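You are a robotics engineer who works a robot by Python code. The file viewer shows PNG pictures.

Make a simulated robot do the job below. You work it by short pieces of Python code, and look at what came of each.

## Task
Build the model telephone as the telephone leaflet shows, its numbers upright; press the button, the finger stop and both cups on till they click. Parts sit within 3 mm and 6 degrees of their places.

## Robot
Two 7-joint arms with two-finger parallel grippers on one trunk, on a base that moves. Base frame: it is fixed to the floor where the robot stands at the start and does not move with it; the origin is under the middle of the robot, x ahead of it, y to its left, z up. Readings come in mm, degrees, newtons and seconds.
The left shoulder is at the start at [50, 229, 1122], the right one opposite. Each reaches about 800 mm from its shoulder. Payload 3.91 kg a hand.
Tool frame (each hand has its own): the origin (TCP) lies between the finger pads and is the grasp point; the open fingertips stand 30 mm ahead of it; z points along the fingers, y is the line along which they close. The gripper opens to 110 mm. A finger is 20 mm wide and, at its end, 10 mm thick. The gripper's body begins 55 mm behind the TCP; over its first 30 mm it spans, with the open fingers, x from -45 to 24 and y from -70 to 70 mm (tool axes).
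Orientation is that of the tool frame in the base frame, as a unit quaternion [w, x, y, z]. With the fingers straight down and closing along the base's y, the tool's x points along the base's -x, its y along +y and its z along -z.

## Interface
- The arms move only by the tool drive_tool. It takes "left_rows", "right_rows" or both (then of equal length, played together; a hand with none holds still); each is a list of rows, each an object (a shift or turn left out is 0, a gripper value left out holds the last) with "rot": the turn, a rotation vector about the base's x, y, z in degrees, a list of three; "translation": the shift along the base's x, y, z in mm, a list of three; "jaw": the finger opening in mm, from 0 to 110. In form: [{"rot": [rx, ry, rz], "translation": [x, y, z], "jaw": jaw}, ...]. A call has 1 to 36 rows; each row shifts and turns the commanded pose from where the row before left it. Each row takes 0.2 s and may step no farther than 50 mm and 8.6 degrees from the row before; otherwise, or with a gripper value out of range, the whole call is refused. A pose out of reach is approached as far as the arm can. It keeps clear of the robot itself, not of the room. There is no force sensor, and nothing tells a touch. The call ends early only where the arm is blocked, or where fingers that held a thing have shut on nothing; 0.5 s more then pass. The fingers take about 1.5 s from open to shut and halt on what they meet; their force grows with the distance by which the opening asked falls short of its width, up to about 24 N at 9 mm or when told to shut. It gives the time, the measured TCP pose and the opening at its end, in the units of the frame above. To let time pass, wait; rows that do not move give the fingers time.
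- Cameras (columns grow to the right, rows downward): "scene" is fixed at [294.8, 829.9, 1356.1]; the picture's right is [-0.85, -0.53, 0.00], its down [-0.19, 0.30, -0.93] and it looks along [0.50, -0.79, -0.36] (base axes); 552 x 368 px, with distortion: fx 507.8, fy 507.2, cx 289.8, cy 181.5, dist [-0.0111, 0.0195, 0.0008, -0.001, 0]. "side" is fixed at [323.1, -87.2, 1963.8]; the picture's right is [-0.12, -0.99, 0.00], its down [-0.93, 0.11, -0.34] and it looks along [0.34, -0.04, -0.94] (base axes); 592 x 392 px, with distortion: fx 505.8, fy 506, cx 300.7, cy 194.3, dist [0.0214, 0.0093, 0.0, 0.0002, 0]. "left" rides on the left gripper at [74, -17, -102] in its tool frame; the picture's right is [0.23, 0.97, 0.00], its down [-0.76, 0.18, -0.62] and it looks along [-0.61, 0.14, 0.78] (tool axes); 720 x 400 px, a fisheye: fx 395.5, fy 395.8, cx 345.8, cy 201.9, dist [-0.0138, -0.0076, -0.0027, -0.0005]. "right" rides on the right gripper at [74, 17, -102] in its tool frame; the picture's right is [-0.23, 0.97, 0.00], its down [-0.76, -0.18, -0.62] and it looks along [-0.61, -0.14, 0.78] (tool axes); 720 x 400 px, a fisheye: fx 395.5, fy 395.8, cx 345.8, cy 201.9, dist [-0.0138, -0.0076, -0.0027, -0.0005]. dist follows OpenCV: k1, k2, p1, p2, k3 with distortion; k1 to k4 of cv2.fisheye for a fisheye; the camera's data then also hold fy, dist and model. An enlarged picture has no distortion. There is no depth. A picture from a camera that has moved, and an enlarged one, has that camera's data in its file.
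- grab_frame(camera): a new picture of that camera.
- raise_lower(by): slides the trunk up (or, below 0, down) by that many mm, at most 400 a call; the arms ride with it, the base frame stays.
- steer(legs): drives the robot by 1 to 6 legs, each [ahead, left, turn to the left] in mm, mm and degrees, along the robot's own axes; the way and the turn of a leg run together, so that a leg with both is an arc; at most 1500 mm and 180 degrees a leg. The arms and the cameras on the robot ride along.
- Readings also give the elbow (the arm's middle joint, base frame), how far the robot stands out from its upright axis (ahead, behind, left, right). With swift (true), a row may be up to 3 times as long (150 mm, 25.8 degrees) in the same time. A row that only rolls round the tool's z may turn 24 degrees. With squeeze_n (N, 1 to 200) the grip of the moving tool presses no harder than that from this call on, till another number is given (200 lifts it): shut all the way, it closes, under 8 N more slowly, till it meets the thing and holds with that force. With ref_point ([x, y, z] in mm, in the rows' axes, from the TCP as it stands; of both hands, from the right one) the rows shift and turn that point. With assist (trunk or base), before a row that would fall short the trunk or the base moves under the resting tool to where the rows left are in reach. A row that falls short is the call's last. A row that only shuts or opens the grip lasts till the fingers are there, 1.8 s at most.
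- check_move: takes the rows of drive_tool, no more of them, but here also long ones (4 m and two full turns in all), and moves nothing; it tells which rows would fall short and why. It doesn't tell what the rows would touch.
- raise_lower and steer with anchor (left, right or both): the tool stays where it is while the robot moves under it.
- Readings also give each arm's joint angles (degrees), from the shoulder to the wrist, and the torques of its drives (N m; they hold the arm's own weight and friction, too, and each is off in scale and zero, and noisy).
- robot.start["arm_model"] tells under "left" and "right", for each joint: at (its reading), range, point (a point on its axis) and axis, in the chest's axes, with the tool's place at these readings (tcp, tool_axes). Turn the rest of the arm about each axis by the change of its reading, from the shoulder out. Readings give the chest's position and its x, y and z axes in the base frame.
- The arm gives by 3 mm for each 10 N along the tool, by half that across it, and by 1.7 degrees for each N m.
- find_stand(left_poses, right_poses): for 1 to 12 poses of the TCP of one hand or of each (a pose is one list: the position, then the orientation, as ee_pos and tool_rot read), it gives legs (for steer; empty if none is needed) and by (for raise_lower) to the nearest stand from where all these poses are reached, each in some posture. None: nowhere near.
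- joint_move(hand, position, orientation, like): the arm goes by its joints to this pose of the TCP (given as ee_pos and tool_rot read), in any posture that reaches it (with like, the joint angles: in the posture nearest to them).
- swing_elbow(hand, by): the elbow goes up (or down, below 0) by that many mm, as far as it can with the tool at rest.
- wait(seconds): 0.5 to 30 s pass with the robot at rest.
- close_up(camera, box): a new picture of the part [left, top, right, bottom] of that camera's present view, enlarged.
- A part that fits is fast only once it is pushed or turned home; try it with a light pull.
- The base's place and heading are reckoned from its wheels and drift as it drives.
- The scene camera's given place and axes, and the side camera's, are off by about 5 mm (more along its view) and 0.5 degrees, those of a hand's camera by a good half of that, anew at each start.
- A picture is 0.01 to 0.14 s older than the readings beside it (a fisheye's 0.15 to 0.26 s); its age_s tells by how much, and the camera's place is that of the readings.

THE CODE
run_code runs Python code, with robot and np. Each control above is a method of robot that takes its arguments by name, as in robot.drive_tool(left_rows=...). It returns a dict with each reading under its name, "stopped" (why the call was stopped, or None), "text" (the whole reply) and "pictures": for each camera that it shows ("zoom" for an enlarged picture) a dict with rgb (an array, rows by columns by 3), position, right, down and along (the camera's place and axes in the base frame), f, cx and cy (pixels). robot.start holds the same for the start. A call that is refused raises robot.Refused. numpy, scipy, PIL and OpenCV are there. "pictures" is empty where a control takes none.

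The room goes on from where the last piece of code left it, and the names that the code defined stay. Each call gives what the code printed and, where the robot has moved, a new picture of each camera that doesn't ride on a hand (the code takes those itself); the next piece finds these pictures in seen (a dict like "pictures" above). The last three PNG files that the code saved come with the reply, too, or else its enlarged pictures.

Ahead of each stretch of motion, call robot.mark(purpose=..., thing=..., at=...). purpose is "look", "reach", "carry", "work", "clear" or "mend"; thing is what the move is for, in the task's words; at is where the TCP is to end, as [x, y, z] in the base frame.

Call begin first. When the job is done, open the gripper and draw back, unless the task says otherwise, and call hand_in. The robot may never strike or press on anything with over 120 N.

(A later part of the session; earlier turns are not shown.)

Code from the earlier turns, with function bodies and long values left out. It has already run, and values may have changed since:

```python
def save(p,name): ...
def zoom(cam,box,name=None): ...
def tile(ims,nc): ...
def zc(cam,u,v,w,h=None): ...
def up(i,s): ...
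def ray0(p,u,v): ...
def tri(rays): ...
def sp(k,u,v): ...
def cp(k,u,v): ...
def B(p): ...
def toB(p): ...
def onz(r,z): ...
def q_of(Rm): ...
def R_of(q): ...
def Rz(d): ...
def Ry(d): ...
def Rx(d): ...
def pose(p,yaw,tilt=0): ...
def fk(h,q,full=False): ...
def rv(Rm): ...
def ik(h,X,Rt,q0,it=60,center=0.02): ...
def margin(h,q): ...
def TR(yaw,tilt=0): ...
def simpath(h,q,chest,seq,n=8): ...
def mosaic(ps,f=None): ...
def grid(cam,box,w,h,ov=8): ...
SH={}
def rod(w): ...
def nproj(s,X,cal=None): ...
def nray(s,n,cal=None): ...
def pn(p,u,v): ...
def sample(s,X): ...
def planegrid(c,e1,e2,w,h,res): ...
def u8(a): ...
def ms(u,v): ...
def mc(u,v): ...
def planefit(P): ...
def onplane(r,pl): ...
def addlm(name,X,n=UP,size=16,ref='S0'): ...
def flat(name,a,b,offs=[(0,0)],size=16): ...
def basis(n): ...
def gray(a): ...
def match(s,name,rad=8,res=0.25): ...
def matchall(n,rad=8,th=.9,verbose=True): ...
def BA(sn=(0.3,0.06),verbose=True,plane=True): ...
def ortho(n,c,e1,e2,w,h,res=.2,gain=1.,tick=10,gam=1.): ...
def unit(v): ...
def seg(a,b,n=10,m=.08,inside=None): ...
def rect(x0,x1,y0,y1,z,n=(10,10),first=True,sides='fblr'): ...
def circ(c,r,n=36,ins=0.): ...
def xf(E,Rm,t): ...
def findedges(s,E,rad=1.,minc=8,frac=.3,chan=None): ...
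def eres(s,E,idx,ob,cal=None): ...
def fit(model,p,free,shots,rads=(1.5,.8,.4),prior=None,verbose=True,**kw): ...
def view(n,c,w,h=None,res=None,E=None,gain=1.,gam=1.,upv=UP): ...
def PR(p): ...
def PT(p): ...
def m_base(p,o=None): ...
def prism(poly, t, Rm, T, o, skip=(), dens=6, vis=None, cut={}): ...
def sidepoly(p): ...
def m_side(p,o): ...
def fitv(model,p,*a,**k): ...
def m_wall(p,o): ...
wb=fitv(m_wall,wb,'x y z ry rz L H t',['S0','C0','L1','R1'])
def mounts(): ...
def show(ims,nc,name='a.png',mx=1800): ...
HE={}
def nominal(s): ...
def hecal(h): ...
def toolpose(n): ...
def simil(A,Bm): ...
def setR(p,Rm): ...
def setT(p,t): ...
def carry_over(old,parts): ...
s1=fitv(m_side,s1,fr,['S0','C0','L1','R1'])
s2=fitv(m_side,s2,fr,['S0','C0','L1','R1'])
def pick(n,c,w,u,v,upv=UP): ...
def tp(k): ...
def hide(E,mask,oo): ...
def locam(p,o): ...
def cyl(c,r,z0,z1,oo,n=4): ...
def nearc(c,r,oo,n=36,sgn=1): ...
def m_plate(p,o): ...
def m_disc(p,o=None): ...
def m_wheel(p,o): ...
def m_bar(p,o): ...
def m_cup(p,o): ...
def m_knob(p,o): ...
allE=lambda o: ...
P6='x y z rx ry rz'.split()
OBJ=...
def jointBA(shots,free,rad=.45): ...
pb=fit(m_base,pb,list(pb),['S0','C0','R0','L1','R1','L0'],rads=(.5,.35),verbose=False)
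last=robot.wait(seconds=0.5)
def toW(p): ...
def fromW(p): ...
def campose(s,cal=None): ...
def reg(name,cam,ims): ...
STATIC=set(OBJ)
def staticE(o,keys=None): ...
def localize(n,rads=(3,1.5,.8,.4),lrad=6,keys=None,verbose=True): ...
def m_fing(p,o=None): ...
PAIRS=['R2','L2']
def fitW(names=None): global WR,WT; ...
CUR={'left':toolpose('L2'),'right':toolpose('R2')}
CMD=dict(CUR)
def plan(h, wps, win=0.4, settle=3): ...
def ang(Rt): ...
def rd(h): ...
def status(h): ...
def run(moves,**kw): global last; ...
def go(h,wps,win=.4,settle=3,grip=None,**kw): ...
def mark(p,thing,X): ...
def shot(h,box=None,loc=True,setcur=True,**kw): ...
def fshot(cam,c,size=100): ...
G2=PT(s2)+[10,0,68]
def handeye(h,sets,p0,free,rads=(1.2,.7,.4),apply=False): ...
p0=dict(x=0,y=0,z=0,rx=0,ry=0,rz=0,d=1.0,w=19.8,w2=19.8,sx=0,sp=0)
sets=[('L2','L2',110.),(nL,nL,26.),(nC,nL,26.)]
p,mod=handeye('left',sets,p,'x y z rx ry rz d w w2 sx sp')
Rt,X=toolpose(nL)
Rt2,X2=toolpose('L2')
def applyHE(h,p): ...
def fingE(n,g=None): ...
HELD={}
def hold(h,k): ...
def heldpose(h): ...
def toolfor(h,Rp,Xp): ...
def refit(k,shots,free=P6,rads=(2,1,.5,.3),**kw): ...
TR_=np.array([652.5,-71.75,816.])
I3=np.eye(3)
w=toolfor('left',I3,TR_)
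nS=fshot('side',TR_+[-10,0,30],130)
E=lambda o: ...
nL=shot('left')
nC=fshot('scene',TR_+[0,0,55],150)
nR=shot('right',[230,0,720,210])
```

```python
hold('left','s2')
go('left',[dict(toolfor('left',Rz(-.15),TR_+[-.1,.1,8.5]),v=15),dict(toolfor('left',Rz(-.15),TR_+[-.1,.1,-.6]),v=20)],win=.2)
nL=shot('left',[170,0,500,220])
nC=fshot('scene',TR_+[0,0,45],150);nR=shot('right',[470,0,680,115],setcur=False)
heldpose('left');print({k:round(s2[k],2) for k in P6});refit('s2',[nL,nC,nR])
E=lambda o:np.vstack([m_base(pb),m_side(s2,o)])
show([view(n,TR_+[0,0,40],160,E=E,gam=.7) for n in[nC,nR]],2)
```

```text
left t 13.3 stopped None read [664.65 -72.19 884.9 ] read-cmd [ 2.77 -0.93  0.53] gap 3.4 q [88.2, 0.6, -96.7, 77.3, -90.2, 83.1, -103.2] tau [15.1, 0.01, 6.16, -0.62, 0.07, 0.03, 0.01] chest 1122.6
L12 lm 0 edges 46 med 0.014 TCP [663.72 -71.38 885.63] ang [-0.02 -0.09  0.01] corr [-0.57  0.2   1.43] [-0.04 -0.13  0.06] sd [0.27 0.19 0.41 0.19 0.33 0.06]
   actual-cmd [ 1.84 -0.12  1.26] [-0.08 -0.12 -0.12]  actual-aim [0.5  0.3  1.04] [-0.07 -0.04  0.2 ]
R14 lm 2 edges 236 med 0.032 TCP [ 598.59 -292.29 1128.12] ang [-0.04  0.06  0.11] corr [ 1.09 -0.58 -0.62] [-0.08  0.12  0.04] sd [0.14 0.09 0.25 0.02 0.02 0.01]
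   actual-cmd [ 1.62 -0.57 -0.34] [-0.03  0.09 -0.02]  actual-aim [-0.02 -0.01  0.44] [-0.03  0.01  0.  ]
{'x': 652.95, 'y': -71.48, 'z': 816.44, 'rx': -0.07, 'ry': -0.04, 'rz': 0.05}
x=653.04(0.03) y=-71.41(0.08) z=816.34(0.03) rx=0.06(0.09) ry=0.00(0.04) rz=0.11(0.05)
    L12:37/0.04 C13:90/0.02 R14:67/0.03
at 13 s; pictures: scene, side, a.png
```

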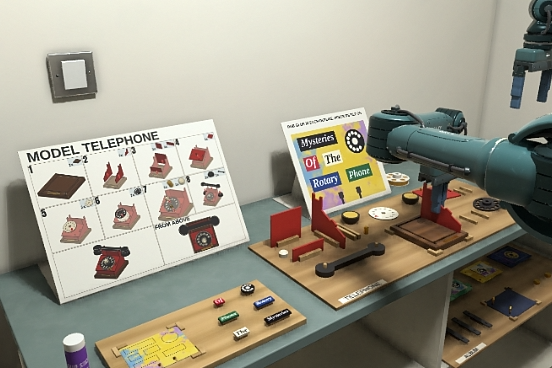

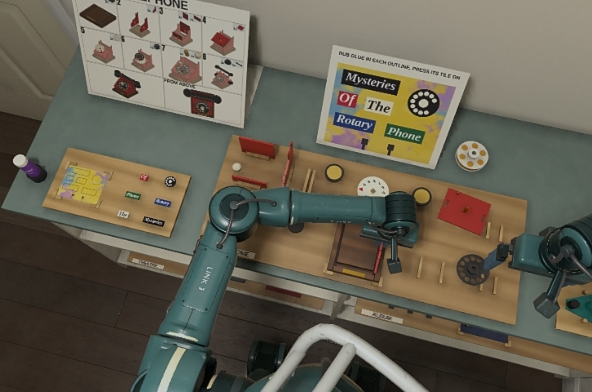

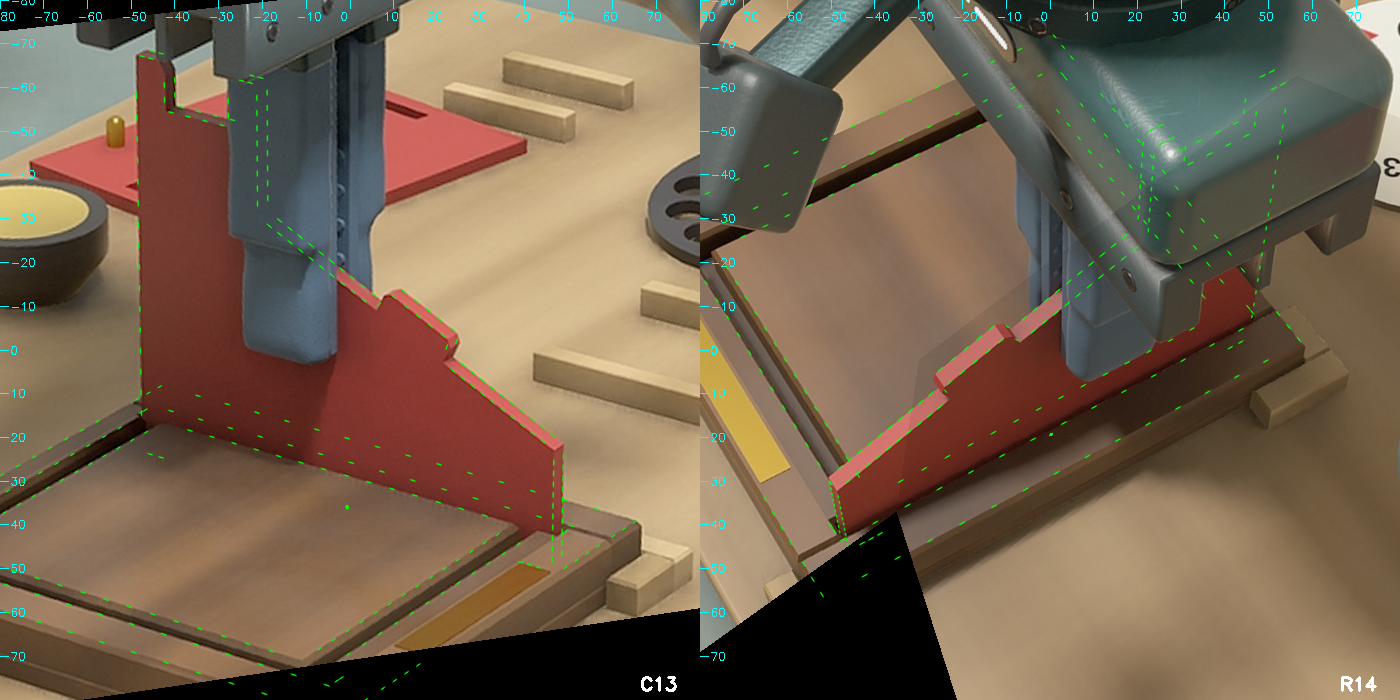

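```python
def blank(): save(np.zeros((8,8,3),np.uint8),'a.png')
X=CUR['left'][1];G1=PT(s1)+[10,0,68]
mark('clear','side wall',X)
go('left',[],grip=26,settle=0)
mark('reach','second side wall',G1)
go('left',[dict(X=[X[0],X[1],985],R=TR(0),v=150),dict(X=[G1[0],G1[1],975],v=220),dict(X=G1+[0,0,10],v=130)])
nR=shot('right',[230,0,720,210],keys=STATIC-{'base'});nC=fshot('scene',[650,-40,850],170);nS=fshot('side',[650,-30,830],150)
refit('base',[nR,nC,nS],'x y rz',rads=(1,.5,.35));refit('s2',[nR,nC,nS]);STATIC.add('s2')
nL=shot('left');PAIRS.append(nL);blank()
```

```text
left t 14.1 stopped None read [664.65 -72.19 884.9 ] read-cmd [ 2.77 -0.93  0.53] gap 25.5 q [88.2, 0.6, -96.7, 77.3, -90.2, 83.1, -103.3] tau [14.98, 0.14, 6.1, 0.06, 0.02, -0.05, 0.0] chest 1122.6
left t 17.9 stopped None read [787.87 178.93 887.76] read-cmd [2.28 0.53 1.02] gap 25.5 q [86.8, 28.0, -93.3, 68.6, -90.8, 84.6, -139.4] tau [16.97, 1.14, 5.76, 0.0, 0.05, 0.0, 0.02] chest 1122.6
R15 lm 4 edges 880 med 0.037 TCP [ 598.62 -292.17 1127.83] ang [-0.03  0.06  0.1 ] corr [ 1.11 -0.45 -1.01] [-0.06  0.12  0.03] sd [0.07 0.04 0.09 0.01 0.01 0.  ]
   actual-cmd [ 1.64 -0.45 -0.63] [-0.02  0.09 -0.03]  actual-aim [-0.    0.11  0.16] [-0.02  0.01 -0.  ]
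x=650.17(0.01) y=-26.73(0.01) rz=0.06(0.02)
    R15:127/0.08 C16:149/0.03 S17:148/0.02
x=653.05(0.03) y=-71.48(0.04) z=815.97(0.03) rx=0.04(0.04) ry=-0.03(0.03) rz=0.03(0.02)
    R15:123/0.03 C16:89/0.03 S17:123/0.05
L18 lm 1 edges 368 med 0.030 TCP [787.95 179.13 888.27] ang [-0.01 -0.04  0.06] corr [-2.01  1.01 -0.21] [-0.   -0.13  0.18] sd [0.04 0.02 0.02 0.01 0.04 0.01]
   actual-cmd [2.36 0.72 1.52] [-0.09 -0.16 -0.05]  actual-aim [0.51 0.84 0.27] [-0.01 -0.04  0.06]
at 18 s; pictures: scene, side, a.png
```

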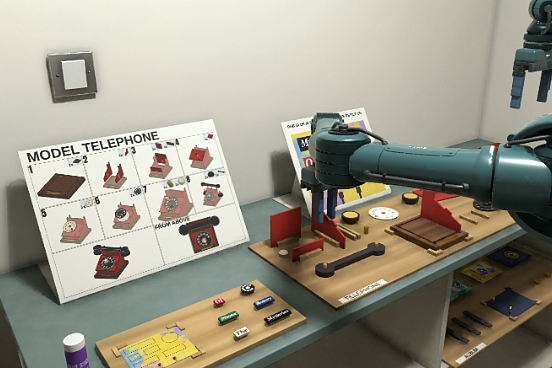

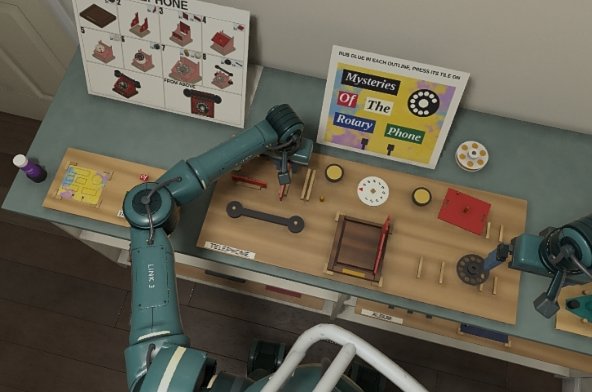

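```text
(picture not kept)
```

```python
mark('reach','second side wall',G1)
go('left',[dict(X=G1,R=TR(0),v=50)],grip=0,settle=1)
hold('left','s1')
TL_=np.array([652.8,18.4,816.])
w=toolfor('left',I3,TL_)
mark('carry','second side wall',w['X'])
go('left',[dict(X=G1+[0,0,55],v=90),dict(X=w['X']+[0,0,50],v=180),dict(X=w['X']+[0,0,14.5],v=80)])
def looks(h,k,c,size=150,other=True,side=False,free=P6,box=None,**kw):
    global nL,nC,nR,nS,cur_shots
    n=shot(h,box);nC=fshot('scene',c,size);cur_shots=[n,nC]
    if side: nS=fshot('side',c,size);cur_shots.append(nS)
    if other:
        o='right' if h=='left' else 'left';cur_shots.append(shot(o,[370,0,720,115] if other is True else other,setcur=False))
    p=heldpose(h);print('pred',{a:round(p[a],2) for a in P6});refit(k,cur_shots,free,**kw)
def showk(keys,c,w,shots=None,nc=2,name='a.png',gam=.7):
    show([view(n,c,w,E=(lambda o:staticE(o,keys)) if keys else None,gam=gam) for n in(shots or cur_shots)],nc,name)
looks('left','s1',TL_+[0,0,55]);PAIRS.append(cur_shots[0]);showk(['s1','base'],TL_+[0,0,40],160,cur_shots[:2])
```

```text
left t 19.7 stopped None read [786.6  177.49 876.66] read-cmd [ 1.52 -0.08  0.18] gap 3.5 q [85.9, 27.5, -93.7, 68.1, -91.2, 84.1, -139.3] tau [16.85, 0.52, 5.75, -0.05, 0.0, 0.04, 0.01] chest 1122.6
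left t 23.0 stopped None read [664.98  18.46 895.98] read-cmd [ 4.54  0.78 -1.  ] gap 3.4 q [88.3, 16.6, -94.6, 91.5, -91.4, 85.4, -105.0] tau [15.27, 0.54, 6.64, -0.16, 0.08, -0.07, -0.01] chest 1123.3
L19 lm 0 edges 439 med 0.030 TCP [663.9   17.84 897.13] ang [0.37 0.32 0.08] corr [-0.83  0.98  0.24] [ 0.04 -0.18  0.21] sd [0.03 0.02 0.03 0.01 0.02 0.01]
   actual-cmd [3.46 0.17 0.15] [0.28 0.15 0.03]  actual-aim [ 1.1  -0.55 -1.37] [0.37 0.31 0.08]
R21 lm 4 edges 565 med 0.036 TCP [ 598.55 -292.2  1127.89] ang [-0.03  0.03  0.11] corr [ 1.04 -0.49 -0.96] [-0.06  0.09  0.04] sd [0.07 0.05 0.06 0.01 0.01 0.  ]
   actual-cmd [ 1.58 -0.48 -0.57] [-0.01  0.06 -0.02]  actual-aim [-0.06 -0.03  0.06] [ 0.   -0.03  0.01]
pred {'x': 653.53, 'y': 18.27, 'z': 829.18, 'rx': 0.37, 'ry': 0.32, 'rz': 0.11}
x=654.79(0.03) y=18.00(0.06) z=829.59(0.04) rx=0.20(0.07) ry=-0.06(0.05) rz=0.13(0.03)
    L19:38/0.05 C20:94/0.04 R21:78/0.03
at 23 s; pictures: scene, side, a.png
```

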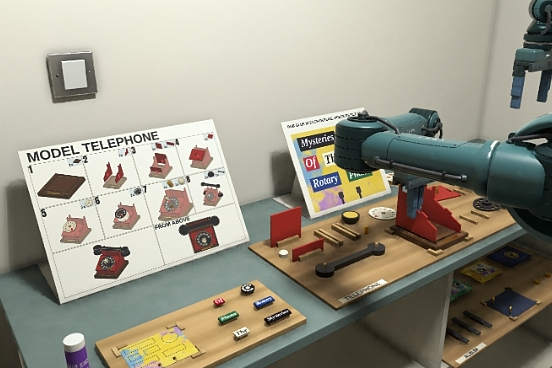

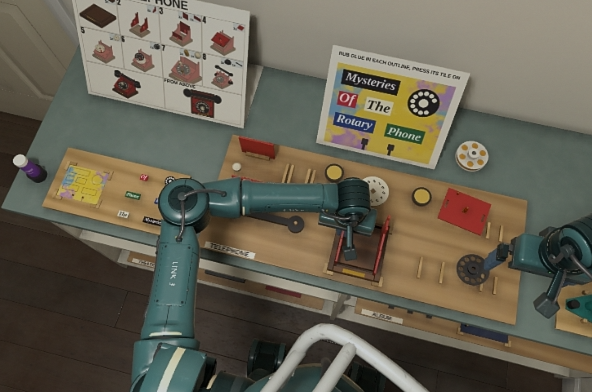

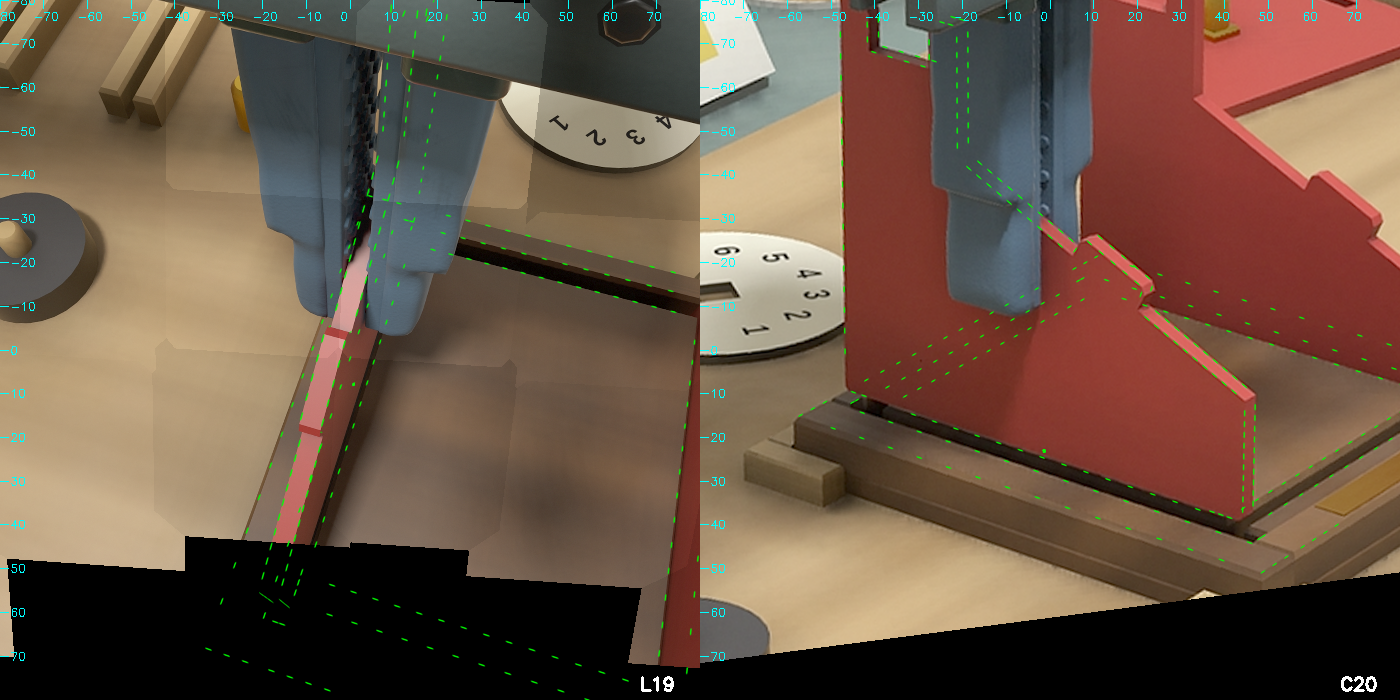

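```python
hold('left','s1')
go('left',[dict(toolfor('left',I3,TL_+[-.3,0,11]),v=15)],win=.2)
looks('left','s1',TL_+[0,0,55]);hold('left','s1')
e=PT(s1)-TL_
if abs(e[0]+.3)<1 and abs(e[1])<.7:
    go('left',[dict(toolfor('left',I3,TL_+[-.2,0,9]),v=10),dict(toolfor('left',I3,TL_+[-.2,0,-.7]),v=20)],win=.2)
    looks('left','s1',TL_+[0,0,45])
showk(['s1','base'],TL_+[0,0,40],160,cur_shots[:2])
```

```text
left t 24.3 stopped None read [660.15  19.09 893.17] read-cmd [ 1.93  0.81 -1.2 ] gap 3.4 q [88.1, 17.2, -94.8, 92.7, -91.9, 85.0, -104.7] tau [14.36, -0.07, 6.27, -0.27, 0.04, -0.03, 0.02] chest 1123.3
L22 lm 0 edges 425 med 0.026 TCP [660.58  18.73 895.04] ang [ 0.08  0.01 -0.31] corr [-1.71  0.11  2.08] [-0.09 -0.31  0.13] sd [0.03 0.02 0.03 0.01 0.02 0.01]
   actual-cmd [2.36 0.45 0.67] [ 0.19 -0.21 -0.24]  actual-aim [-1.1   0.28  0.51] [-0.09 -0.36 -0.26]
R24 lm 3 edges 581 med 0.037 TCP [ 598.48 -292.15 1127.91] ang [-0.03  0.03  0.11] corr [ 0.95 -0.35 -0.83] [-0.06  0.09  0.05] sd [0.07 0.04 0.06 0.01 0.01 0.  ]
   actual-cmd [ 1.51 -0.43 -0.55] [-0.01  0.07 -0.02]  actual-aim [-0.13  0.02  0.08] [ 0.01 -0.02  0.01]
pred {'x': 651.83, 'y': 18.61, 'z': 827.46, 'rx': -0.09, 'ry': -0.36, 'rz': -0.26}
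x=651.84(0.04) y=18.86(0.09) z=827.20(0.03) rx=0.08(0.09) ry=-0.25(0.05) rz=-0.13(0.06)
    L22:39/0.04 C23:92/0.04 R24:76/0.07
left t 26.0 stopped None read [659.3   16.52 882.18] read-cmd [ 0.02 -1.42 -0.26] gap 3.4 q [86.9, 16.9, -95.3, 92.1, -92.7, 83.9, -105.0] tau [13.94, 0.49, 6.29, 0.35, 0.17, -0.2, -0.03] chest 1123.3
L25 lm 0 edges 377 med 0.066 TCP [661.2   17.87 883.28] ang [-0.14  0.24 -0.16] corr [-0.46  0.67  0.16] [-0.04 -0.28  0.19] sd [0.06 0.04 0.04 0.01 0.03 0.01]
   actual-cmd [ 1.91 -0.07  0.84] [ 0.05 -0.23 -0.21]  actual-aim [-0.45 -0.52  0.17] [-0.14 -0.02  0.03]
R27 lm 3 edges 569 med 0.073 TCP [ 598.73 -291.52 1128.95] ang [-0.15  0.12  0.07] corr [1.22 0.19 0.1 ] [-0.18  0.18  0.  ] sd [0.1  0.06 0.07 0.01 0.02 0.  ]
   actual-cmd [1.76 0.2  0.49] [-0.13  0.15 -0.06]  actual-aim [0.12 0.65 1.12] [-0.11  0.06 -0.03]
pred {'x': 652.17, 'y': 17.71, 'z': 815.47, 'rx': -0.14, 'ry': -0.02, 'rz': 0.03}
x=651.73(0.04) y=17.39(0.09) z=816.19(0.04) rx=-0.33(0.10) ry=0.11(0.06) rz=-0.15(0.06)
    L25:37/0.07 C26:82/0.04 R27:70/0.05
at 26 s; pictures: scene, side, a.png
```

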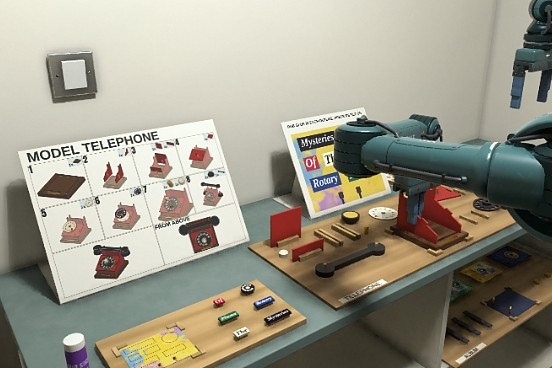

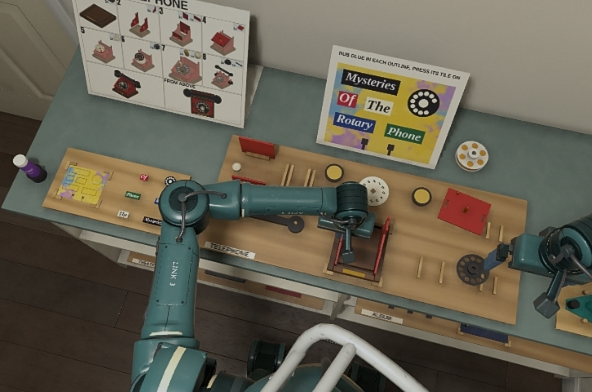

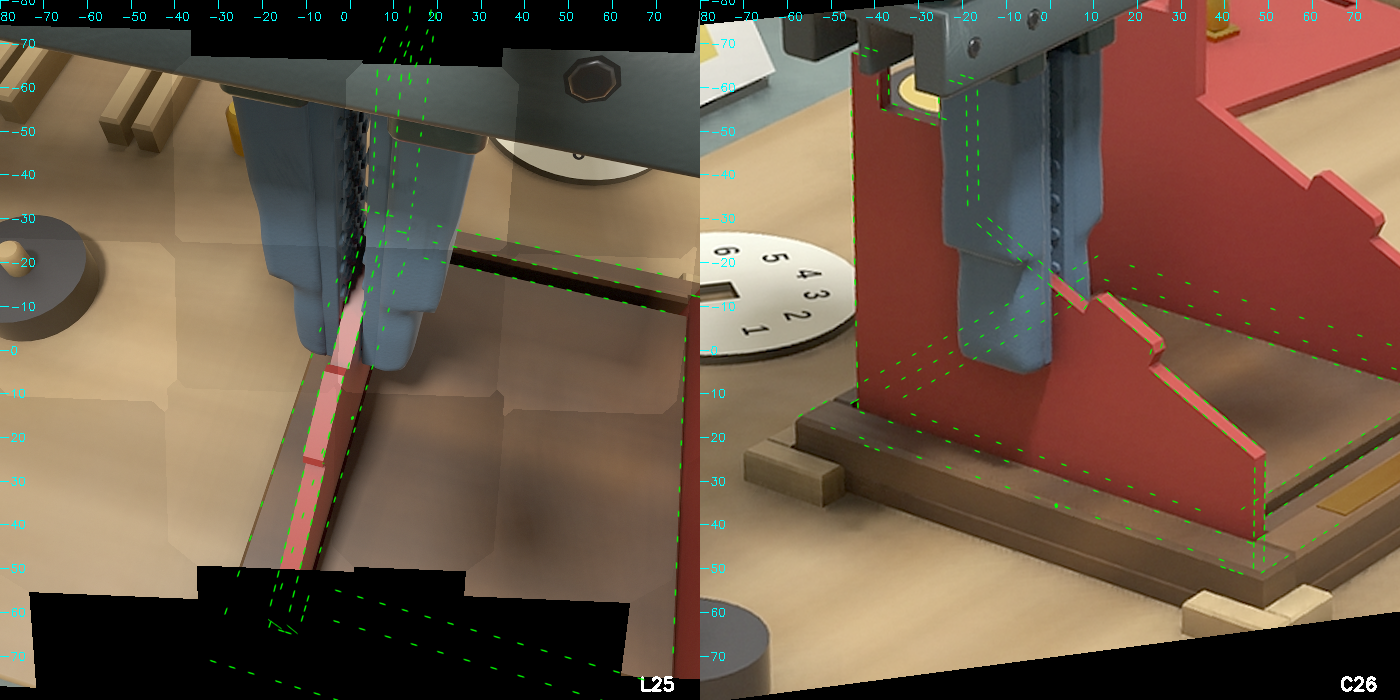

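```python
X=CUR['left'][1];GB=PT(wb)+[0,0,88]
mark('clear','second side wall',X)
go('left',[],grip=26,settle=0)
mark('reach','back wall',GB)
go('left',[dict(X=[X[0],X[1],975],R=TR(0),v=150),dict(X=[GB[0],GB[1],965],R=TR(90),v=220),dict(X=GB+[0,0,10],v=110)])
nR=shot('right',[230,0,720,210],keys=STATIC-{'base','s2'});nC=fshot('scene',[650,-30,860],180);nS=fshot('side',[650,-30,840],150)
refit('base',[nR,nC,nS],'x y rz',rads=(1.2,.7,.35));refit('s2',[nR,nC,nS]);refit('s1',[nR,nC,nS]);STATIC.add('s1')
nL=shot('left');PAIRS.append(nL)
show([view(nL,GB+[0,0,-30],150,E=staticE,gam=.7),view(nC,[650,-30,860],180,E=staticE,gam=.7)],2)
```

```text
left t 27.2 stopped None read [659.34  16.43 882.18] read-cmd [ 0.05 -1.52 -0.26] gap 25.3 q [86.9, 17.0, -95.3, 92.1, -92.7, 83.9, -105.0] tau [14.57, 0.48, 6.32, -0.05, 0.02, -0.07, -0.02] chest 1123.3
left t 31.7 stopped None read [825.63 262.43 906.54] read-cmd [ 2.55 -0.92 -0.62] gap 25.3 q [89.2, 30.3, -93.9, 54.8, -87.6, 85.8, -65.6] tau [17.24, 1.13, 5.12, -0.37, 0.07, -0.08, 0.02] chest 1121.6
R28 lm 4 edges 795 med 0.036 TCP [ 598.61 -292.22 1127.87] ang [-0.02  0.06  0.1 ] corr [ 1.1  -0.5  -0.98] [-0.06  0.12  0.04] sd [0.07 0.05 0.09 0.01 0.02 0.  ]
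   actual-cmd [ 1.63 -0.49 -0.59] [-0.01  0.1  -0.03]  actual-aim [-0.01 -0.04  0.03] [ 0.01  0.01 -0.  ]
x=649.99(0.01) y=-27.20(0.02) rz=-0.01(0.02)
    R28:95/0.06 C29:95/0.03 S30:146/0.03
x=652.67(0.03) y=-72.02(0.04) z=815.92(0.03) rx=0.02(0.04) ry=-0.02(0.03) rz=-0.07(0.03)
    R28:121/0.03 C29:98/0.03 S30:123/0.06
x=651.84(0.03) y=17.48(0.04) z=815.91(0.02) rx=-0.00(0.04) ry=-0.01(0.02) rz=-0.02(0.03)
    R28:124/0.02 C29:118/0.03 S30:94/0.06
L31 lm 3 edges 233 med 0.045 TCP [824.59 263.33 907.83] ang [-0.54  0.01 90.2 ] corr [-0.79  0.76  0.41] [0.07 0.06 0.2 ] sd [0.03 0.11 0.13 0.04 0.03 0.03]
   actual-cmd [ 1.51 -0.02  0.67] [-0.31  0.06 -0.01]  actual-aim [-0.41  0.06 -0.17] [-0.54  0.01  0.2 ]
at 32 s; pictures: scene, side, a.png
```

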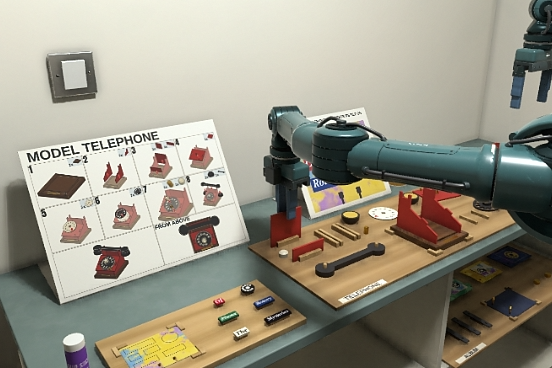

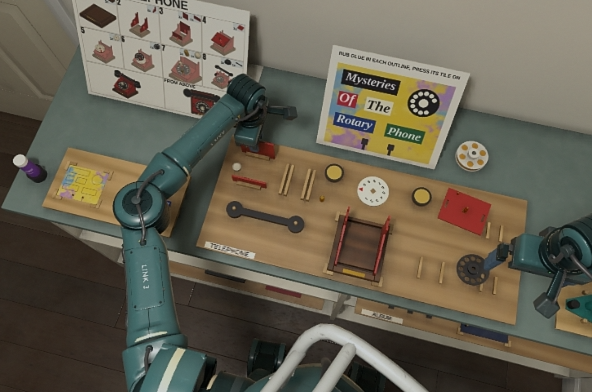

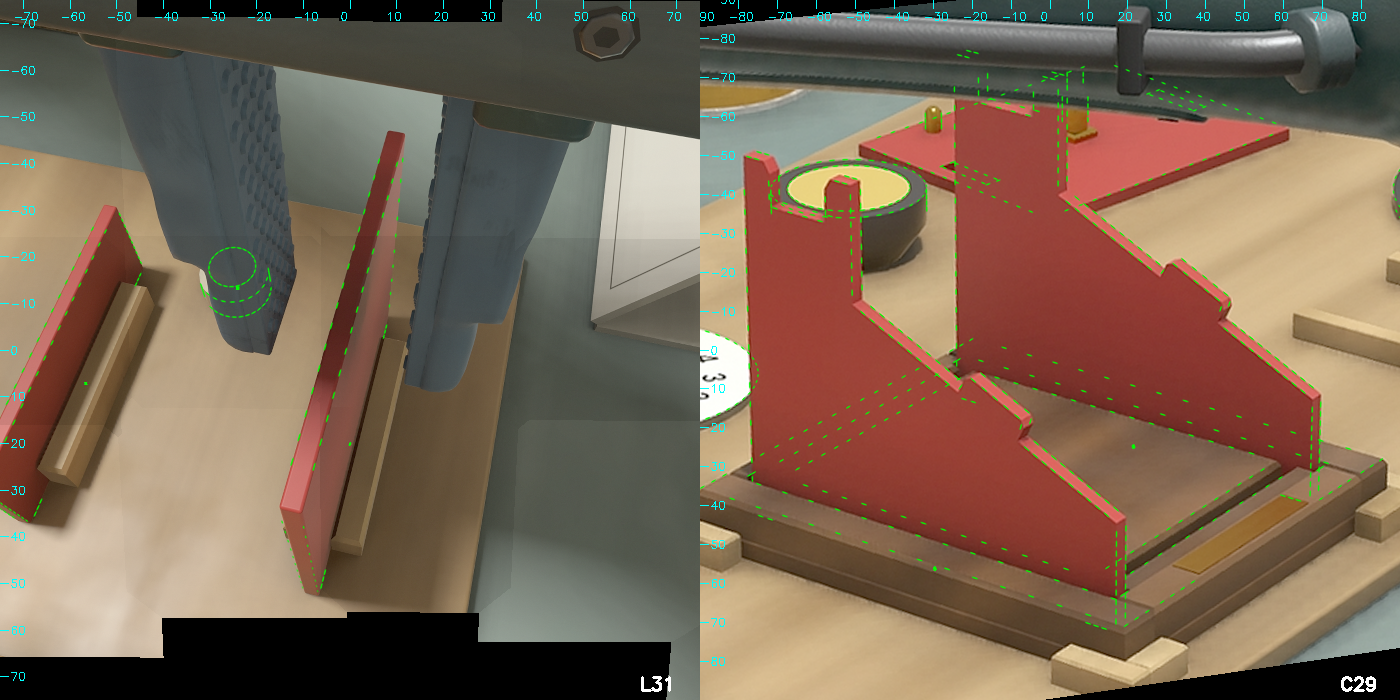

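```python
mark('reach','back wall',GB)
go('left',[dict(X=GB,R=Rx(-.2)@TR(90),v=50)],grip=0,settle=1)
hold('left','wb');wb['skip']=()
TB_=np.array([pb['x']+56.9,(s1['y']+s2['y'])/2,816.])
mark('carry','back wall',toolfor('left',I3,TB_)['X'])
go('left',[dict(X=GB+[0,0,40],v=90),dict(toolfor('left',Rz(9),[735,100,945]),v=200),dict(toolfor('left',Rz(15),[695,TB_[1],942]),v=180),dict(toolfor('left',Rz(15),[695,TB_[1],922]),v=70)])
looks('left','wb',[695,-27,945],side=True);PAIRS.append(cur_shots[0]);showk(['wb','s1','s2'],[695,-27,935],150)
```

```text
left t 33.6 stopped None read [825.89 262.31 896.34] read-cmd [ 2.4  -0.98 -0.98] gap 3.3 q [88.2, 29.9, -94.3, 54.1, -88.1, 84.9, -66.1] tau [17.59, 0.36, 5.27, -0.42, 0.06, -0.14, 0.0] chest 1121.6
left t 37.3 stopped None read [ 696.74  -26.39 1008.89] read-cmd [ 3.25  0.87 -0.43] gap 3.3 q [100.1, 6.7, -90.1, 75.6, -80.4, 93.5, -6.2] tau [16.1, 1.86, 6.06, -0.96, 0.01, -0.06, -0.01] chest 1122.6
L32 lm 2 edges 517 med 0.035 TCP [ 696.64  -26.58 1010.42] ang [  0.08   0.05 104.71] corr [-0.53  1.08  0.11] [0.18 0.1  0.2 ] sd [0.06 0.04 0.04 0.02 0.02 0.01]
   actual-cmd [3.14 0.67 1.09] [-0.05  0.08 -0.25]  actual-aim [1.64 0.69 0.42] [ 0.27  0.1  -0.24]
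R35 lm 3 edges 734 med 0.032 TCP [ 598.62 -292.1  1127.96] ang [-0.04  0.04  0.11] corr [ 1.11 -0.39 -0.89] [-0.08  0.11  0.04] sd [0.06 0.03 0.05 0.01 0.01 0.  ]
   actual-cmd [ 1.64 -0.38 -0.5 ] [-0.03  0.08 -0.02]  actual-aim [0.02 0.11 0.09] [-0.02 -0.02  0.01]
pred {'x': 696.48, 'y': -26.17, 'z': 922.42, 'rx': 0.27, 'ry': 0.1, 'rz': 14.76}
x=696.77(0.04) y=-27.00(0.06) z=922.83(0.04) rx=0.00(0.06) ry=-0.01(0.03) rz=14.77(0.05)
    L32:51/0.04 C33:52/0.10 S34:37/0.03 R35:61/0.05
at 37 s; pictures: scene, side, a.png
```

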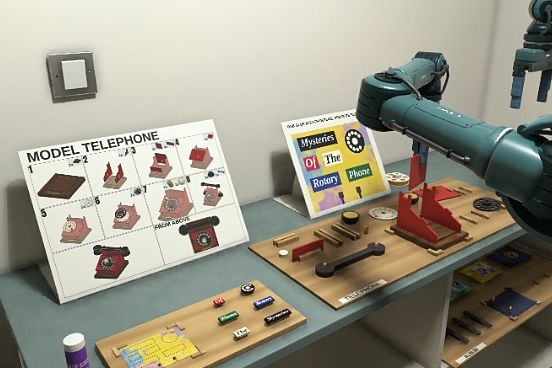

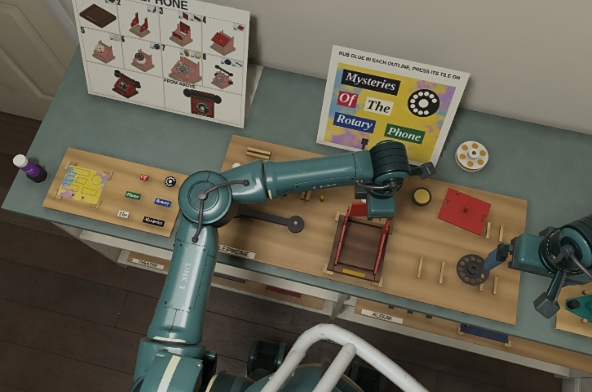

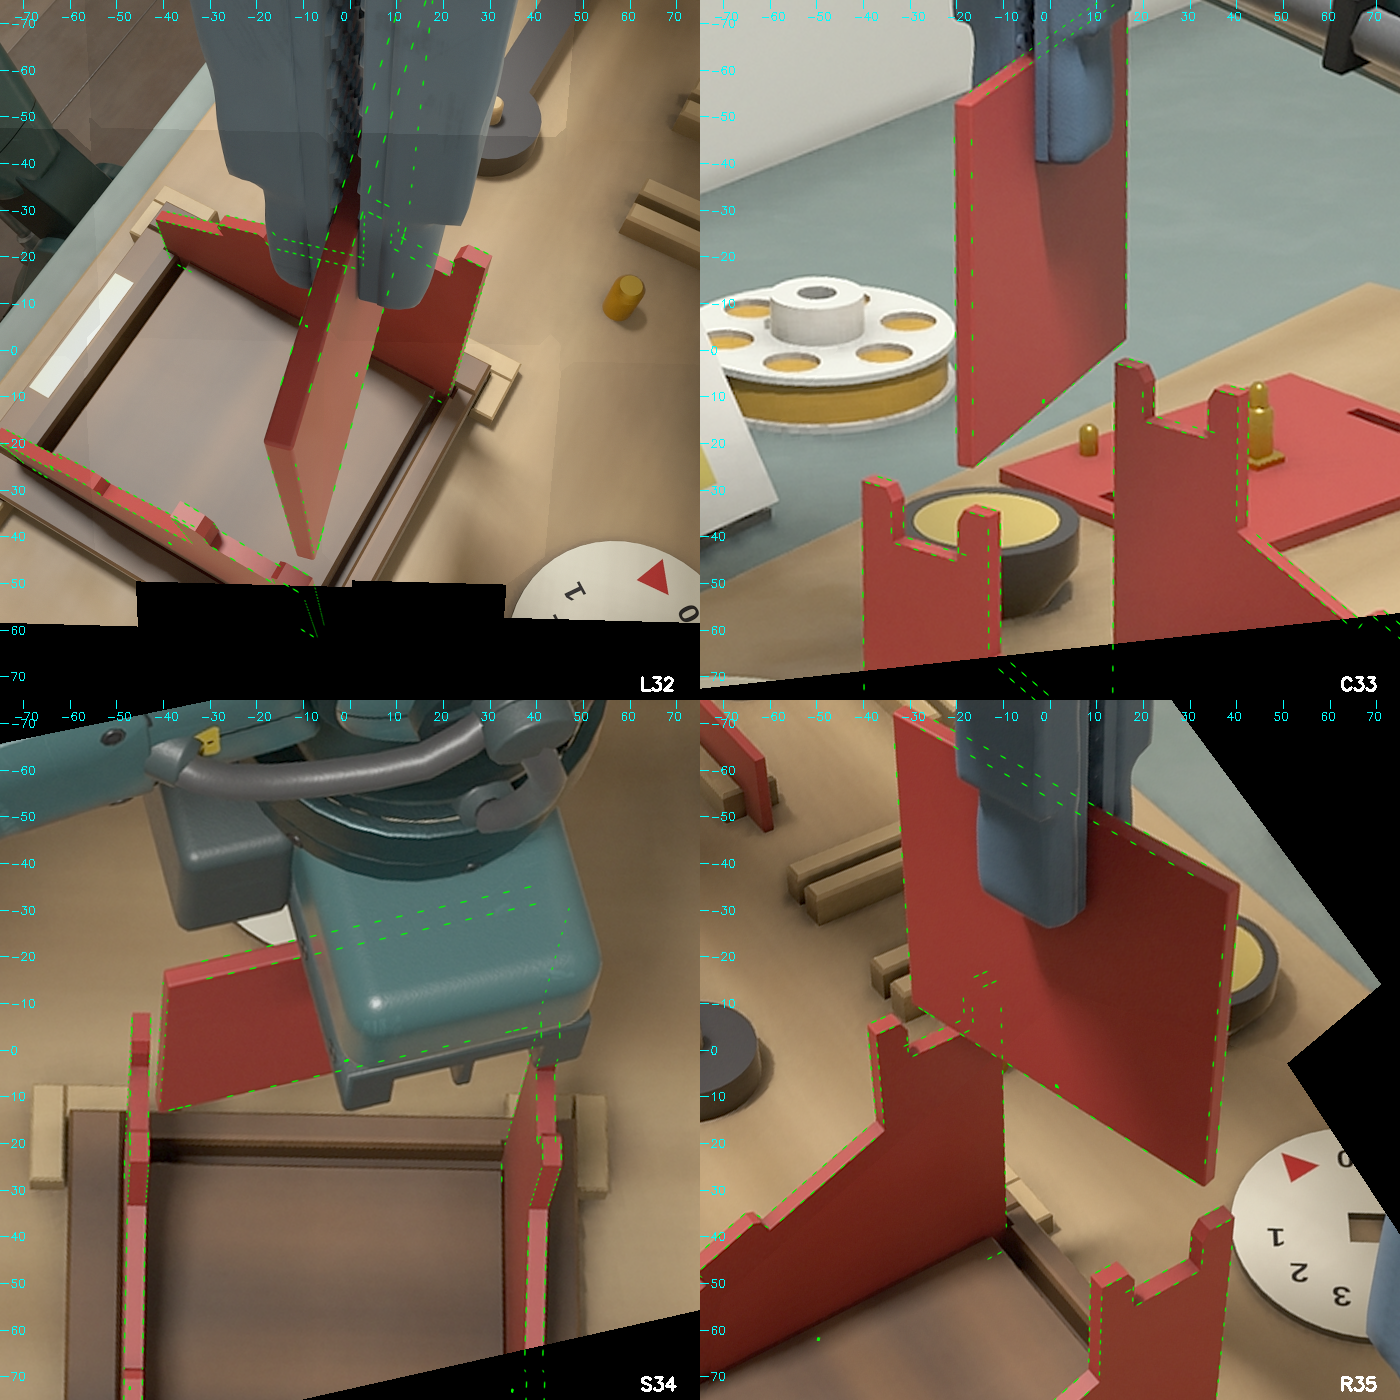

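```python
hold('left','wb')
go('left',[dict(toolfor('left',Rz(15),[696,TB_[1],900]),v=45),dict(toolfor('left',I3,[704,TB_[1],880]),v=40,w=20),dict(toolfor('left',I3,TB_+[0,0,13.5]),v=50)])
looks('left','wb',[700,-27,870],side=True,size=130);refit('s1',cur_shots,rads=(1,.5,.3));refit('s2',cur_shots,rads=(1,.5,.3));refit('base',cur_shots,'x y rz',rads=(.7,.35));showk(['wb','s1','s2','base'],[700,-27,860],150)
```

```text
left t 40.8 stopped None read [706.24 -27.75 915.1 ] read-cmd [ 2.5  -0.25 -0.9 ] gap 3.3 q [91.2, 5.8, -95.1, 74.1, -87.4, 85.7, -22.0] tau [16.35, 1.21, 6.08, -0.34, 0.04, -0.12, -0.01] chest 1122.6
L36 lm 5 edges 468 med 0.041 TCP [706.42 -27.78 915.92] ang [ 0.27  0.16 89.97] corr [-0.42 -0.85  1.52] [ 0.21 -0.02  0.18] sd [0.05 0.04 0.03 0.02 0.02 0.01]
   actual-cmd [ 2.67 -0.28 -0.07] [ 0.15  0.2  -0.22]  actual-aim [-0.47 -0.95 -1.17] [0.18 0.11 0.03]
R39 lm 3 edges 657 med 0.036 TCP [ 598.56 -292.08 1128.  ] ang [-0.05  0.04  0.1 ] corr [ 1.06 -0.37 -0.85] [-0.08  0.1   0.04] sd [0.07 0.04 0.06 0.01 0.01 0.  ]
   actual-cmd [ 1.59 -0.35 -0.46] [-0.03  0.07 -0.03]  actual-aim [-0.04  0.14  0.13] [-0.02 -0.02  0.  ]
pred {'x': 706.25, 'y': -27.95, 'z': 828.33, 'rx': 0.18, 'ry': 0.11, 'rz': 0.03}
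x=706.24(0.03) y=-28.07(0.10) z=828.47(0.06) rx=-0.06(0.11) ry=0.19(0.03) rz=0.04(0.06)
    L36:27/0.03 C37:23/0.09 S38:42/0.09 R39:28/0.04
x=651.78(0.03) y=17.42(0.04) z=816.04(0.02) rx=0.01(0.04) ry=0.01(0.03) rz=0.06(0.03)
    L36:52/0.02 C37:102/0.03 S38:72/0.03 R39:94/0.02
x=652.71(0.04) y=-72.13(0.05) z=816.21(0.04) rx=0.66(0.05) ry=-0.15(0.04) rz=-0.24(0.03)
    L36:118/0.04 C37:79/0.07 S38:61/0.11 R39:122/0.02
x=649.99(0.02) y=-27.20(0.02) rz=-0.02(0.02)
    L36:94/0.03 C37:36/0.20 S38:58/0.05 R39:82/0.04
at 41 s; pictures: scene, side, a.png
```

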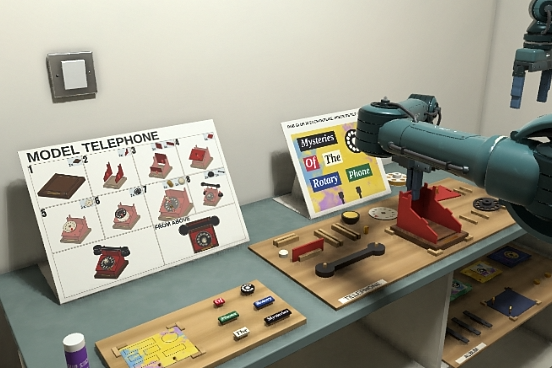

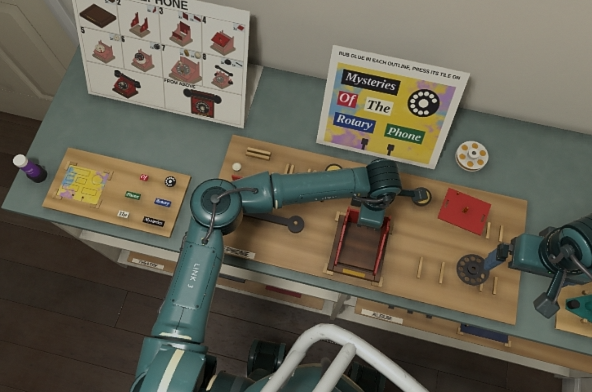

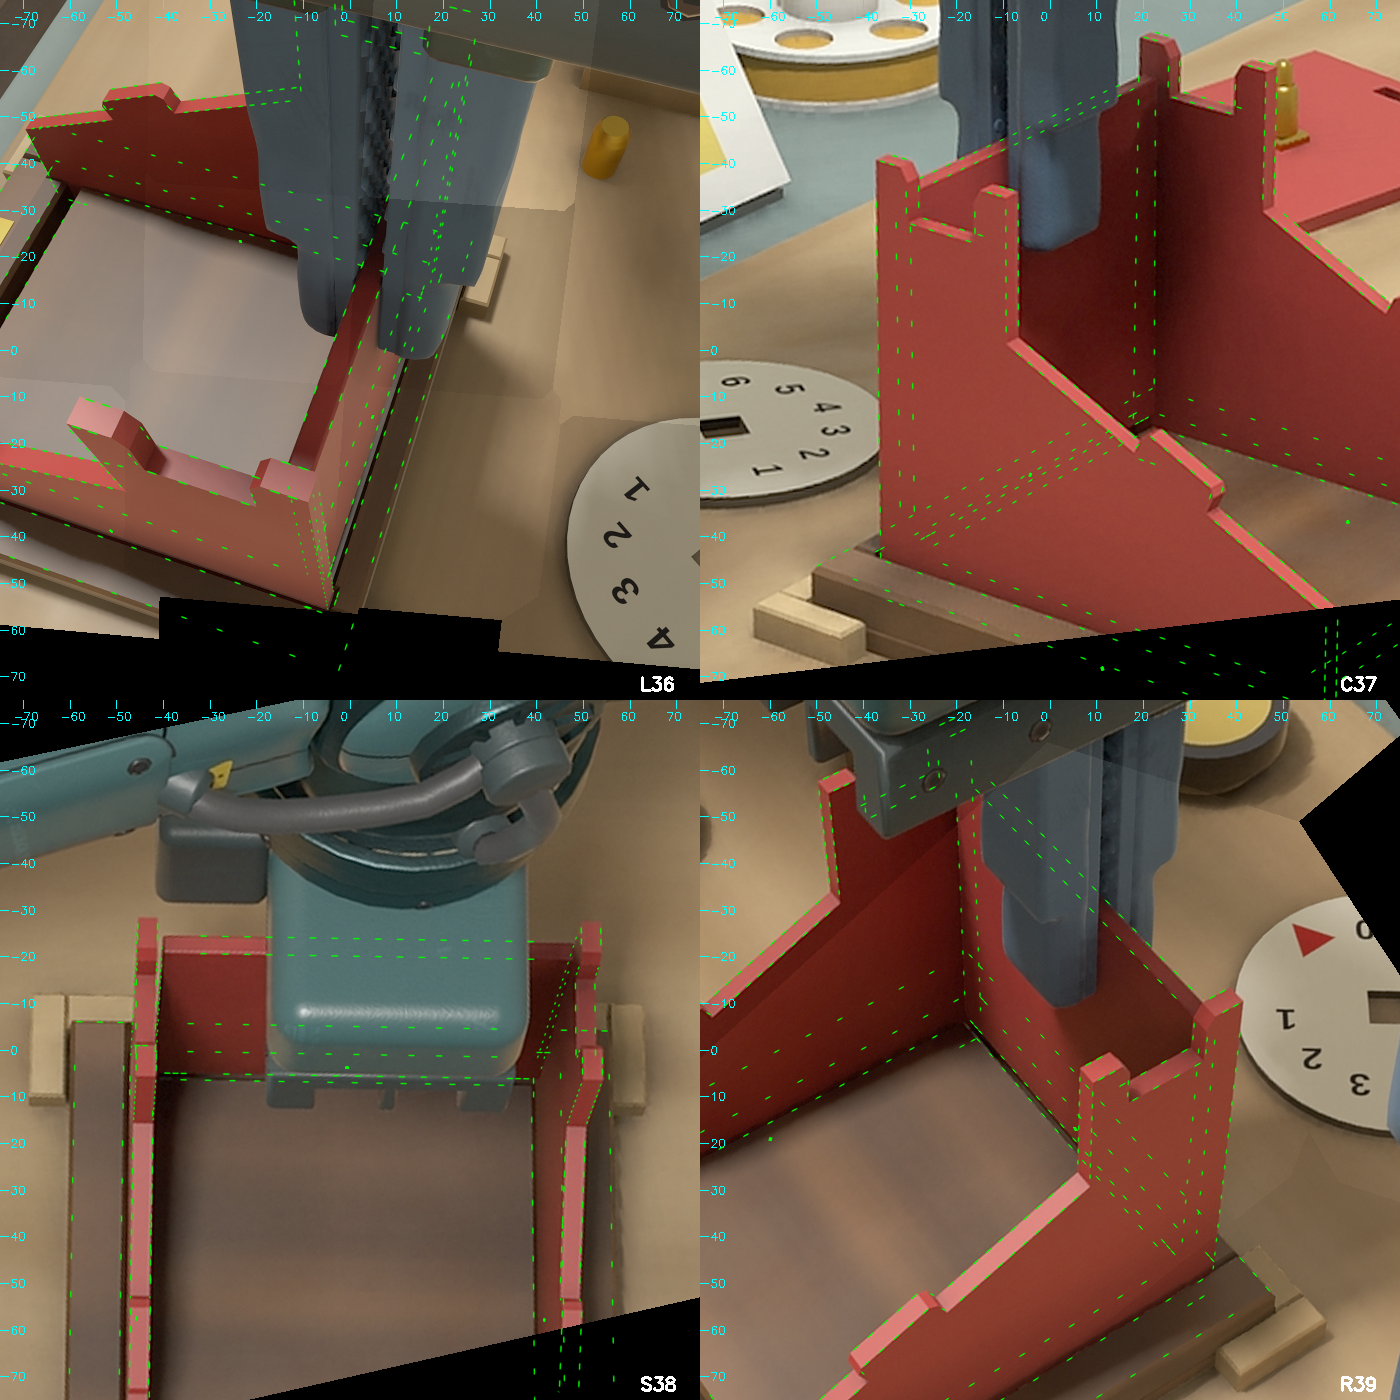

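```python
BIAS={'left':(np.array([2.2,0,.6]),np.array([0,0,-.15])),'right':(np.array([1.6,-.4,-.5]),np.zeros(3))}
def blend(h,k=.4):
    Ra,Xa=CUR[h];Rc,Xc=CMD[h];b,r=BIAS[h]
    CUR[h]=(rod(k*np.degrees(rv(rod(r)@Rc@Ra.T)))@Ra,Xa+k*(Xc+b-Xa))
hold('left','wb');blend('left')
go('left',[dict(toolfor('left',I3,TB_+[0,0,9.5]),v=10),dict(toolfor('left',I3,TB_+[0,0,-.7]),v=20)],win=.2)
looks('left','wb',[700,-27,870],side=True,size=130);refit('s1',cur_shots,rads=(1,.5,.3));refit('s2',cur_shots,rads=(1.5,.8,.3));refit('base',cur_shots,'x y rz',rads=(.7,.35));showk(['wb','s1','s2','base'],[700,-27,860],150,[cur_shots[1],cur_shots[3]])
```

```text
left t 42.7 stopped None read [707.79 -26.75 903.1 ] read-cmd [3.49 0.15 0.54] gap 3.3 q [90.0, 6.0, -95.8, 74.0, -88.2, 84.5, -22.2] tau [14.76, 0.69, 5.37, -0.34, 0.03, -0.17, 0.03] chest 1122.6
L40 lm 6 edges 469 med 0.052 TCP [706.97 -26.73 903.61] ang [ 0.34  0.17 90.  ] corr [-1.3   0.74  1.2 ] [ 0.35 -0.01  0.16] sd [0.04 0.03 0.03 0.03 0.02 0.01]
   actual-cmd [2.67 0.17 1.05] [ 0.11  0.33 -0.12]  actual-aim [0.19 0.34 0.86] [0.02 0.21 0.07]
R43 lm 4 edges 700 med 0.058 TCP [ 598.69 -292.28 1127.72] ang [-0.01  0.05  0.12] corr [ 1.3  -0.62 -1.13] [-0.04  0.12  0.05] sd [0.09 0.04 0.07 0.01 0.02 0.  ]
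   actual-cmd [ 1.71 -0.55 -0.74] [ 0.01  0.08 -0.01]  actual-aim [ 0.09 -0.06 -0.14] [ 0.01 -0.01  0.02]
pred {'x': 706.76, 'y': -26.91, 'z': 816.16, 'rx': 0.02, 'ry': 0.21, 'rz': 0.07}
x=707.41(0.04) y=-27.90(0.10) z=816.03(0.10) rx=-0.98(0.11) ry=-0.23(0.05) rz=0.08(0.10)
    L40:29/0.03 C41:12/0.25 S42:35/0.04 R43:11/0.10
x=651.84(0.03) y=17.63(0.04) z=815.97(0.02) rx=0.02(0.04) ry=0.03(0.03) rz=0.34(0.02)
    L40:51/0.03 C41:101/0.03 S42:79/0.06 R43:93/0.03
x=652.64(0.03) y=-72.41(0.05) z=815.93(0.02) rx=-0.03(0.04) ry=0.00(0.03) rz=-0.21(0.03)
    L40:111/0.11 C41:83/0.02 S42:76/0.07 R43:122/0.03
x=650.01(0.02) y=-27.29(0.02) rz=0.04(0.03)
    L40:88/0.06 C41:40/0.16 S42:55/0.07 R43:86/0.04
at 43 s; pictures: scene, side, a.png
```

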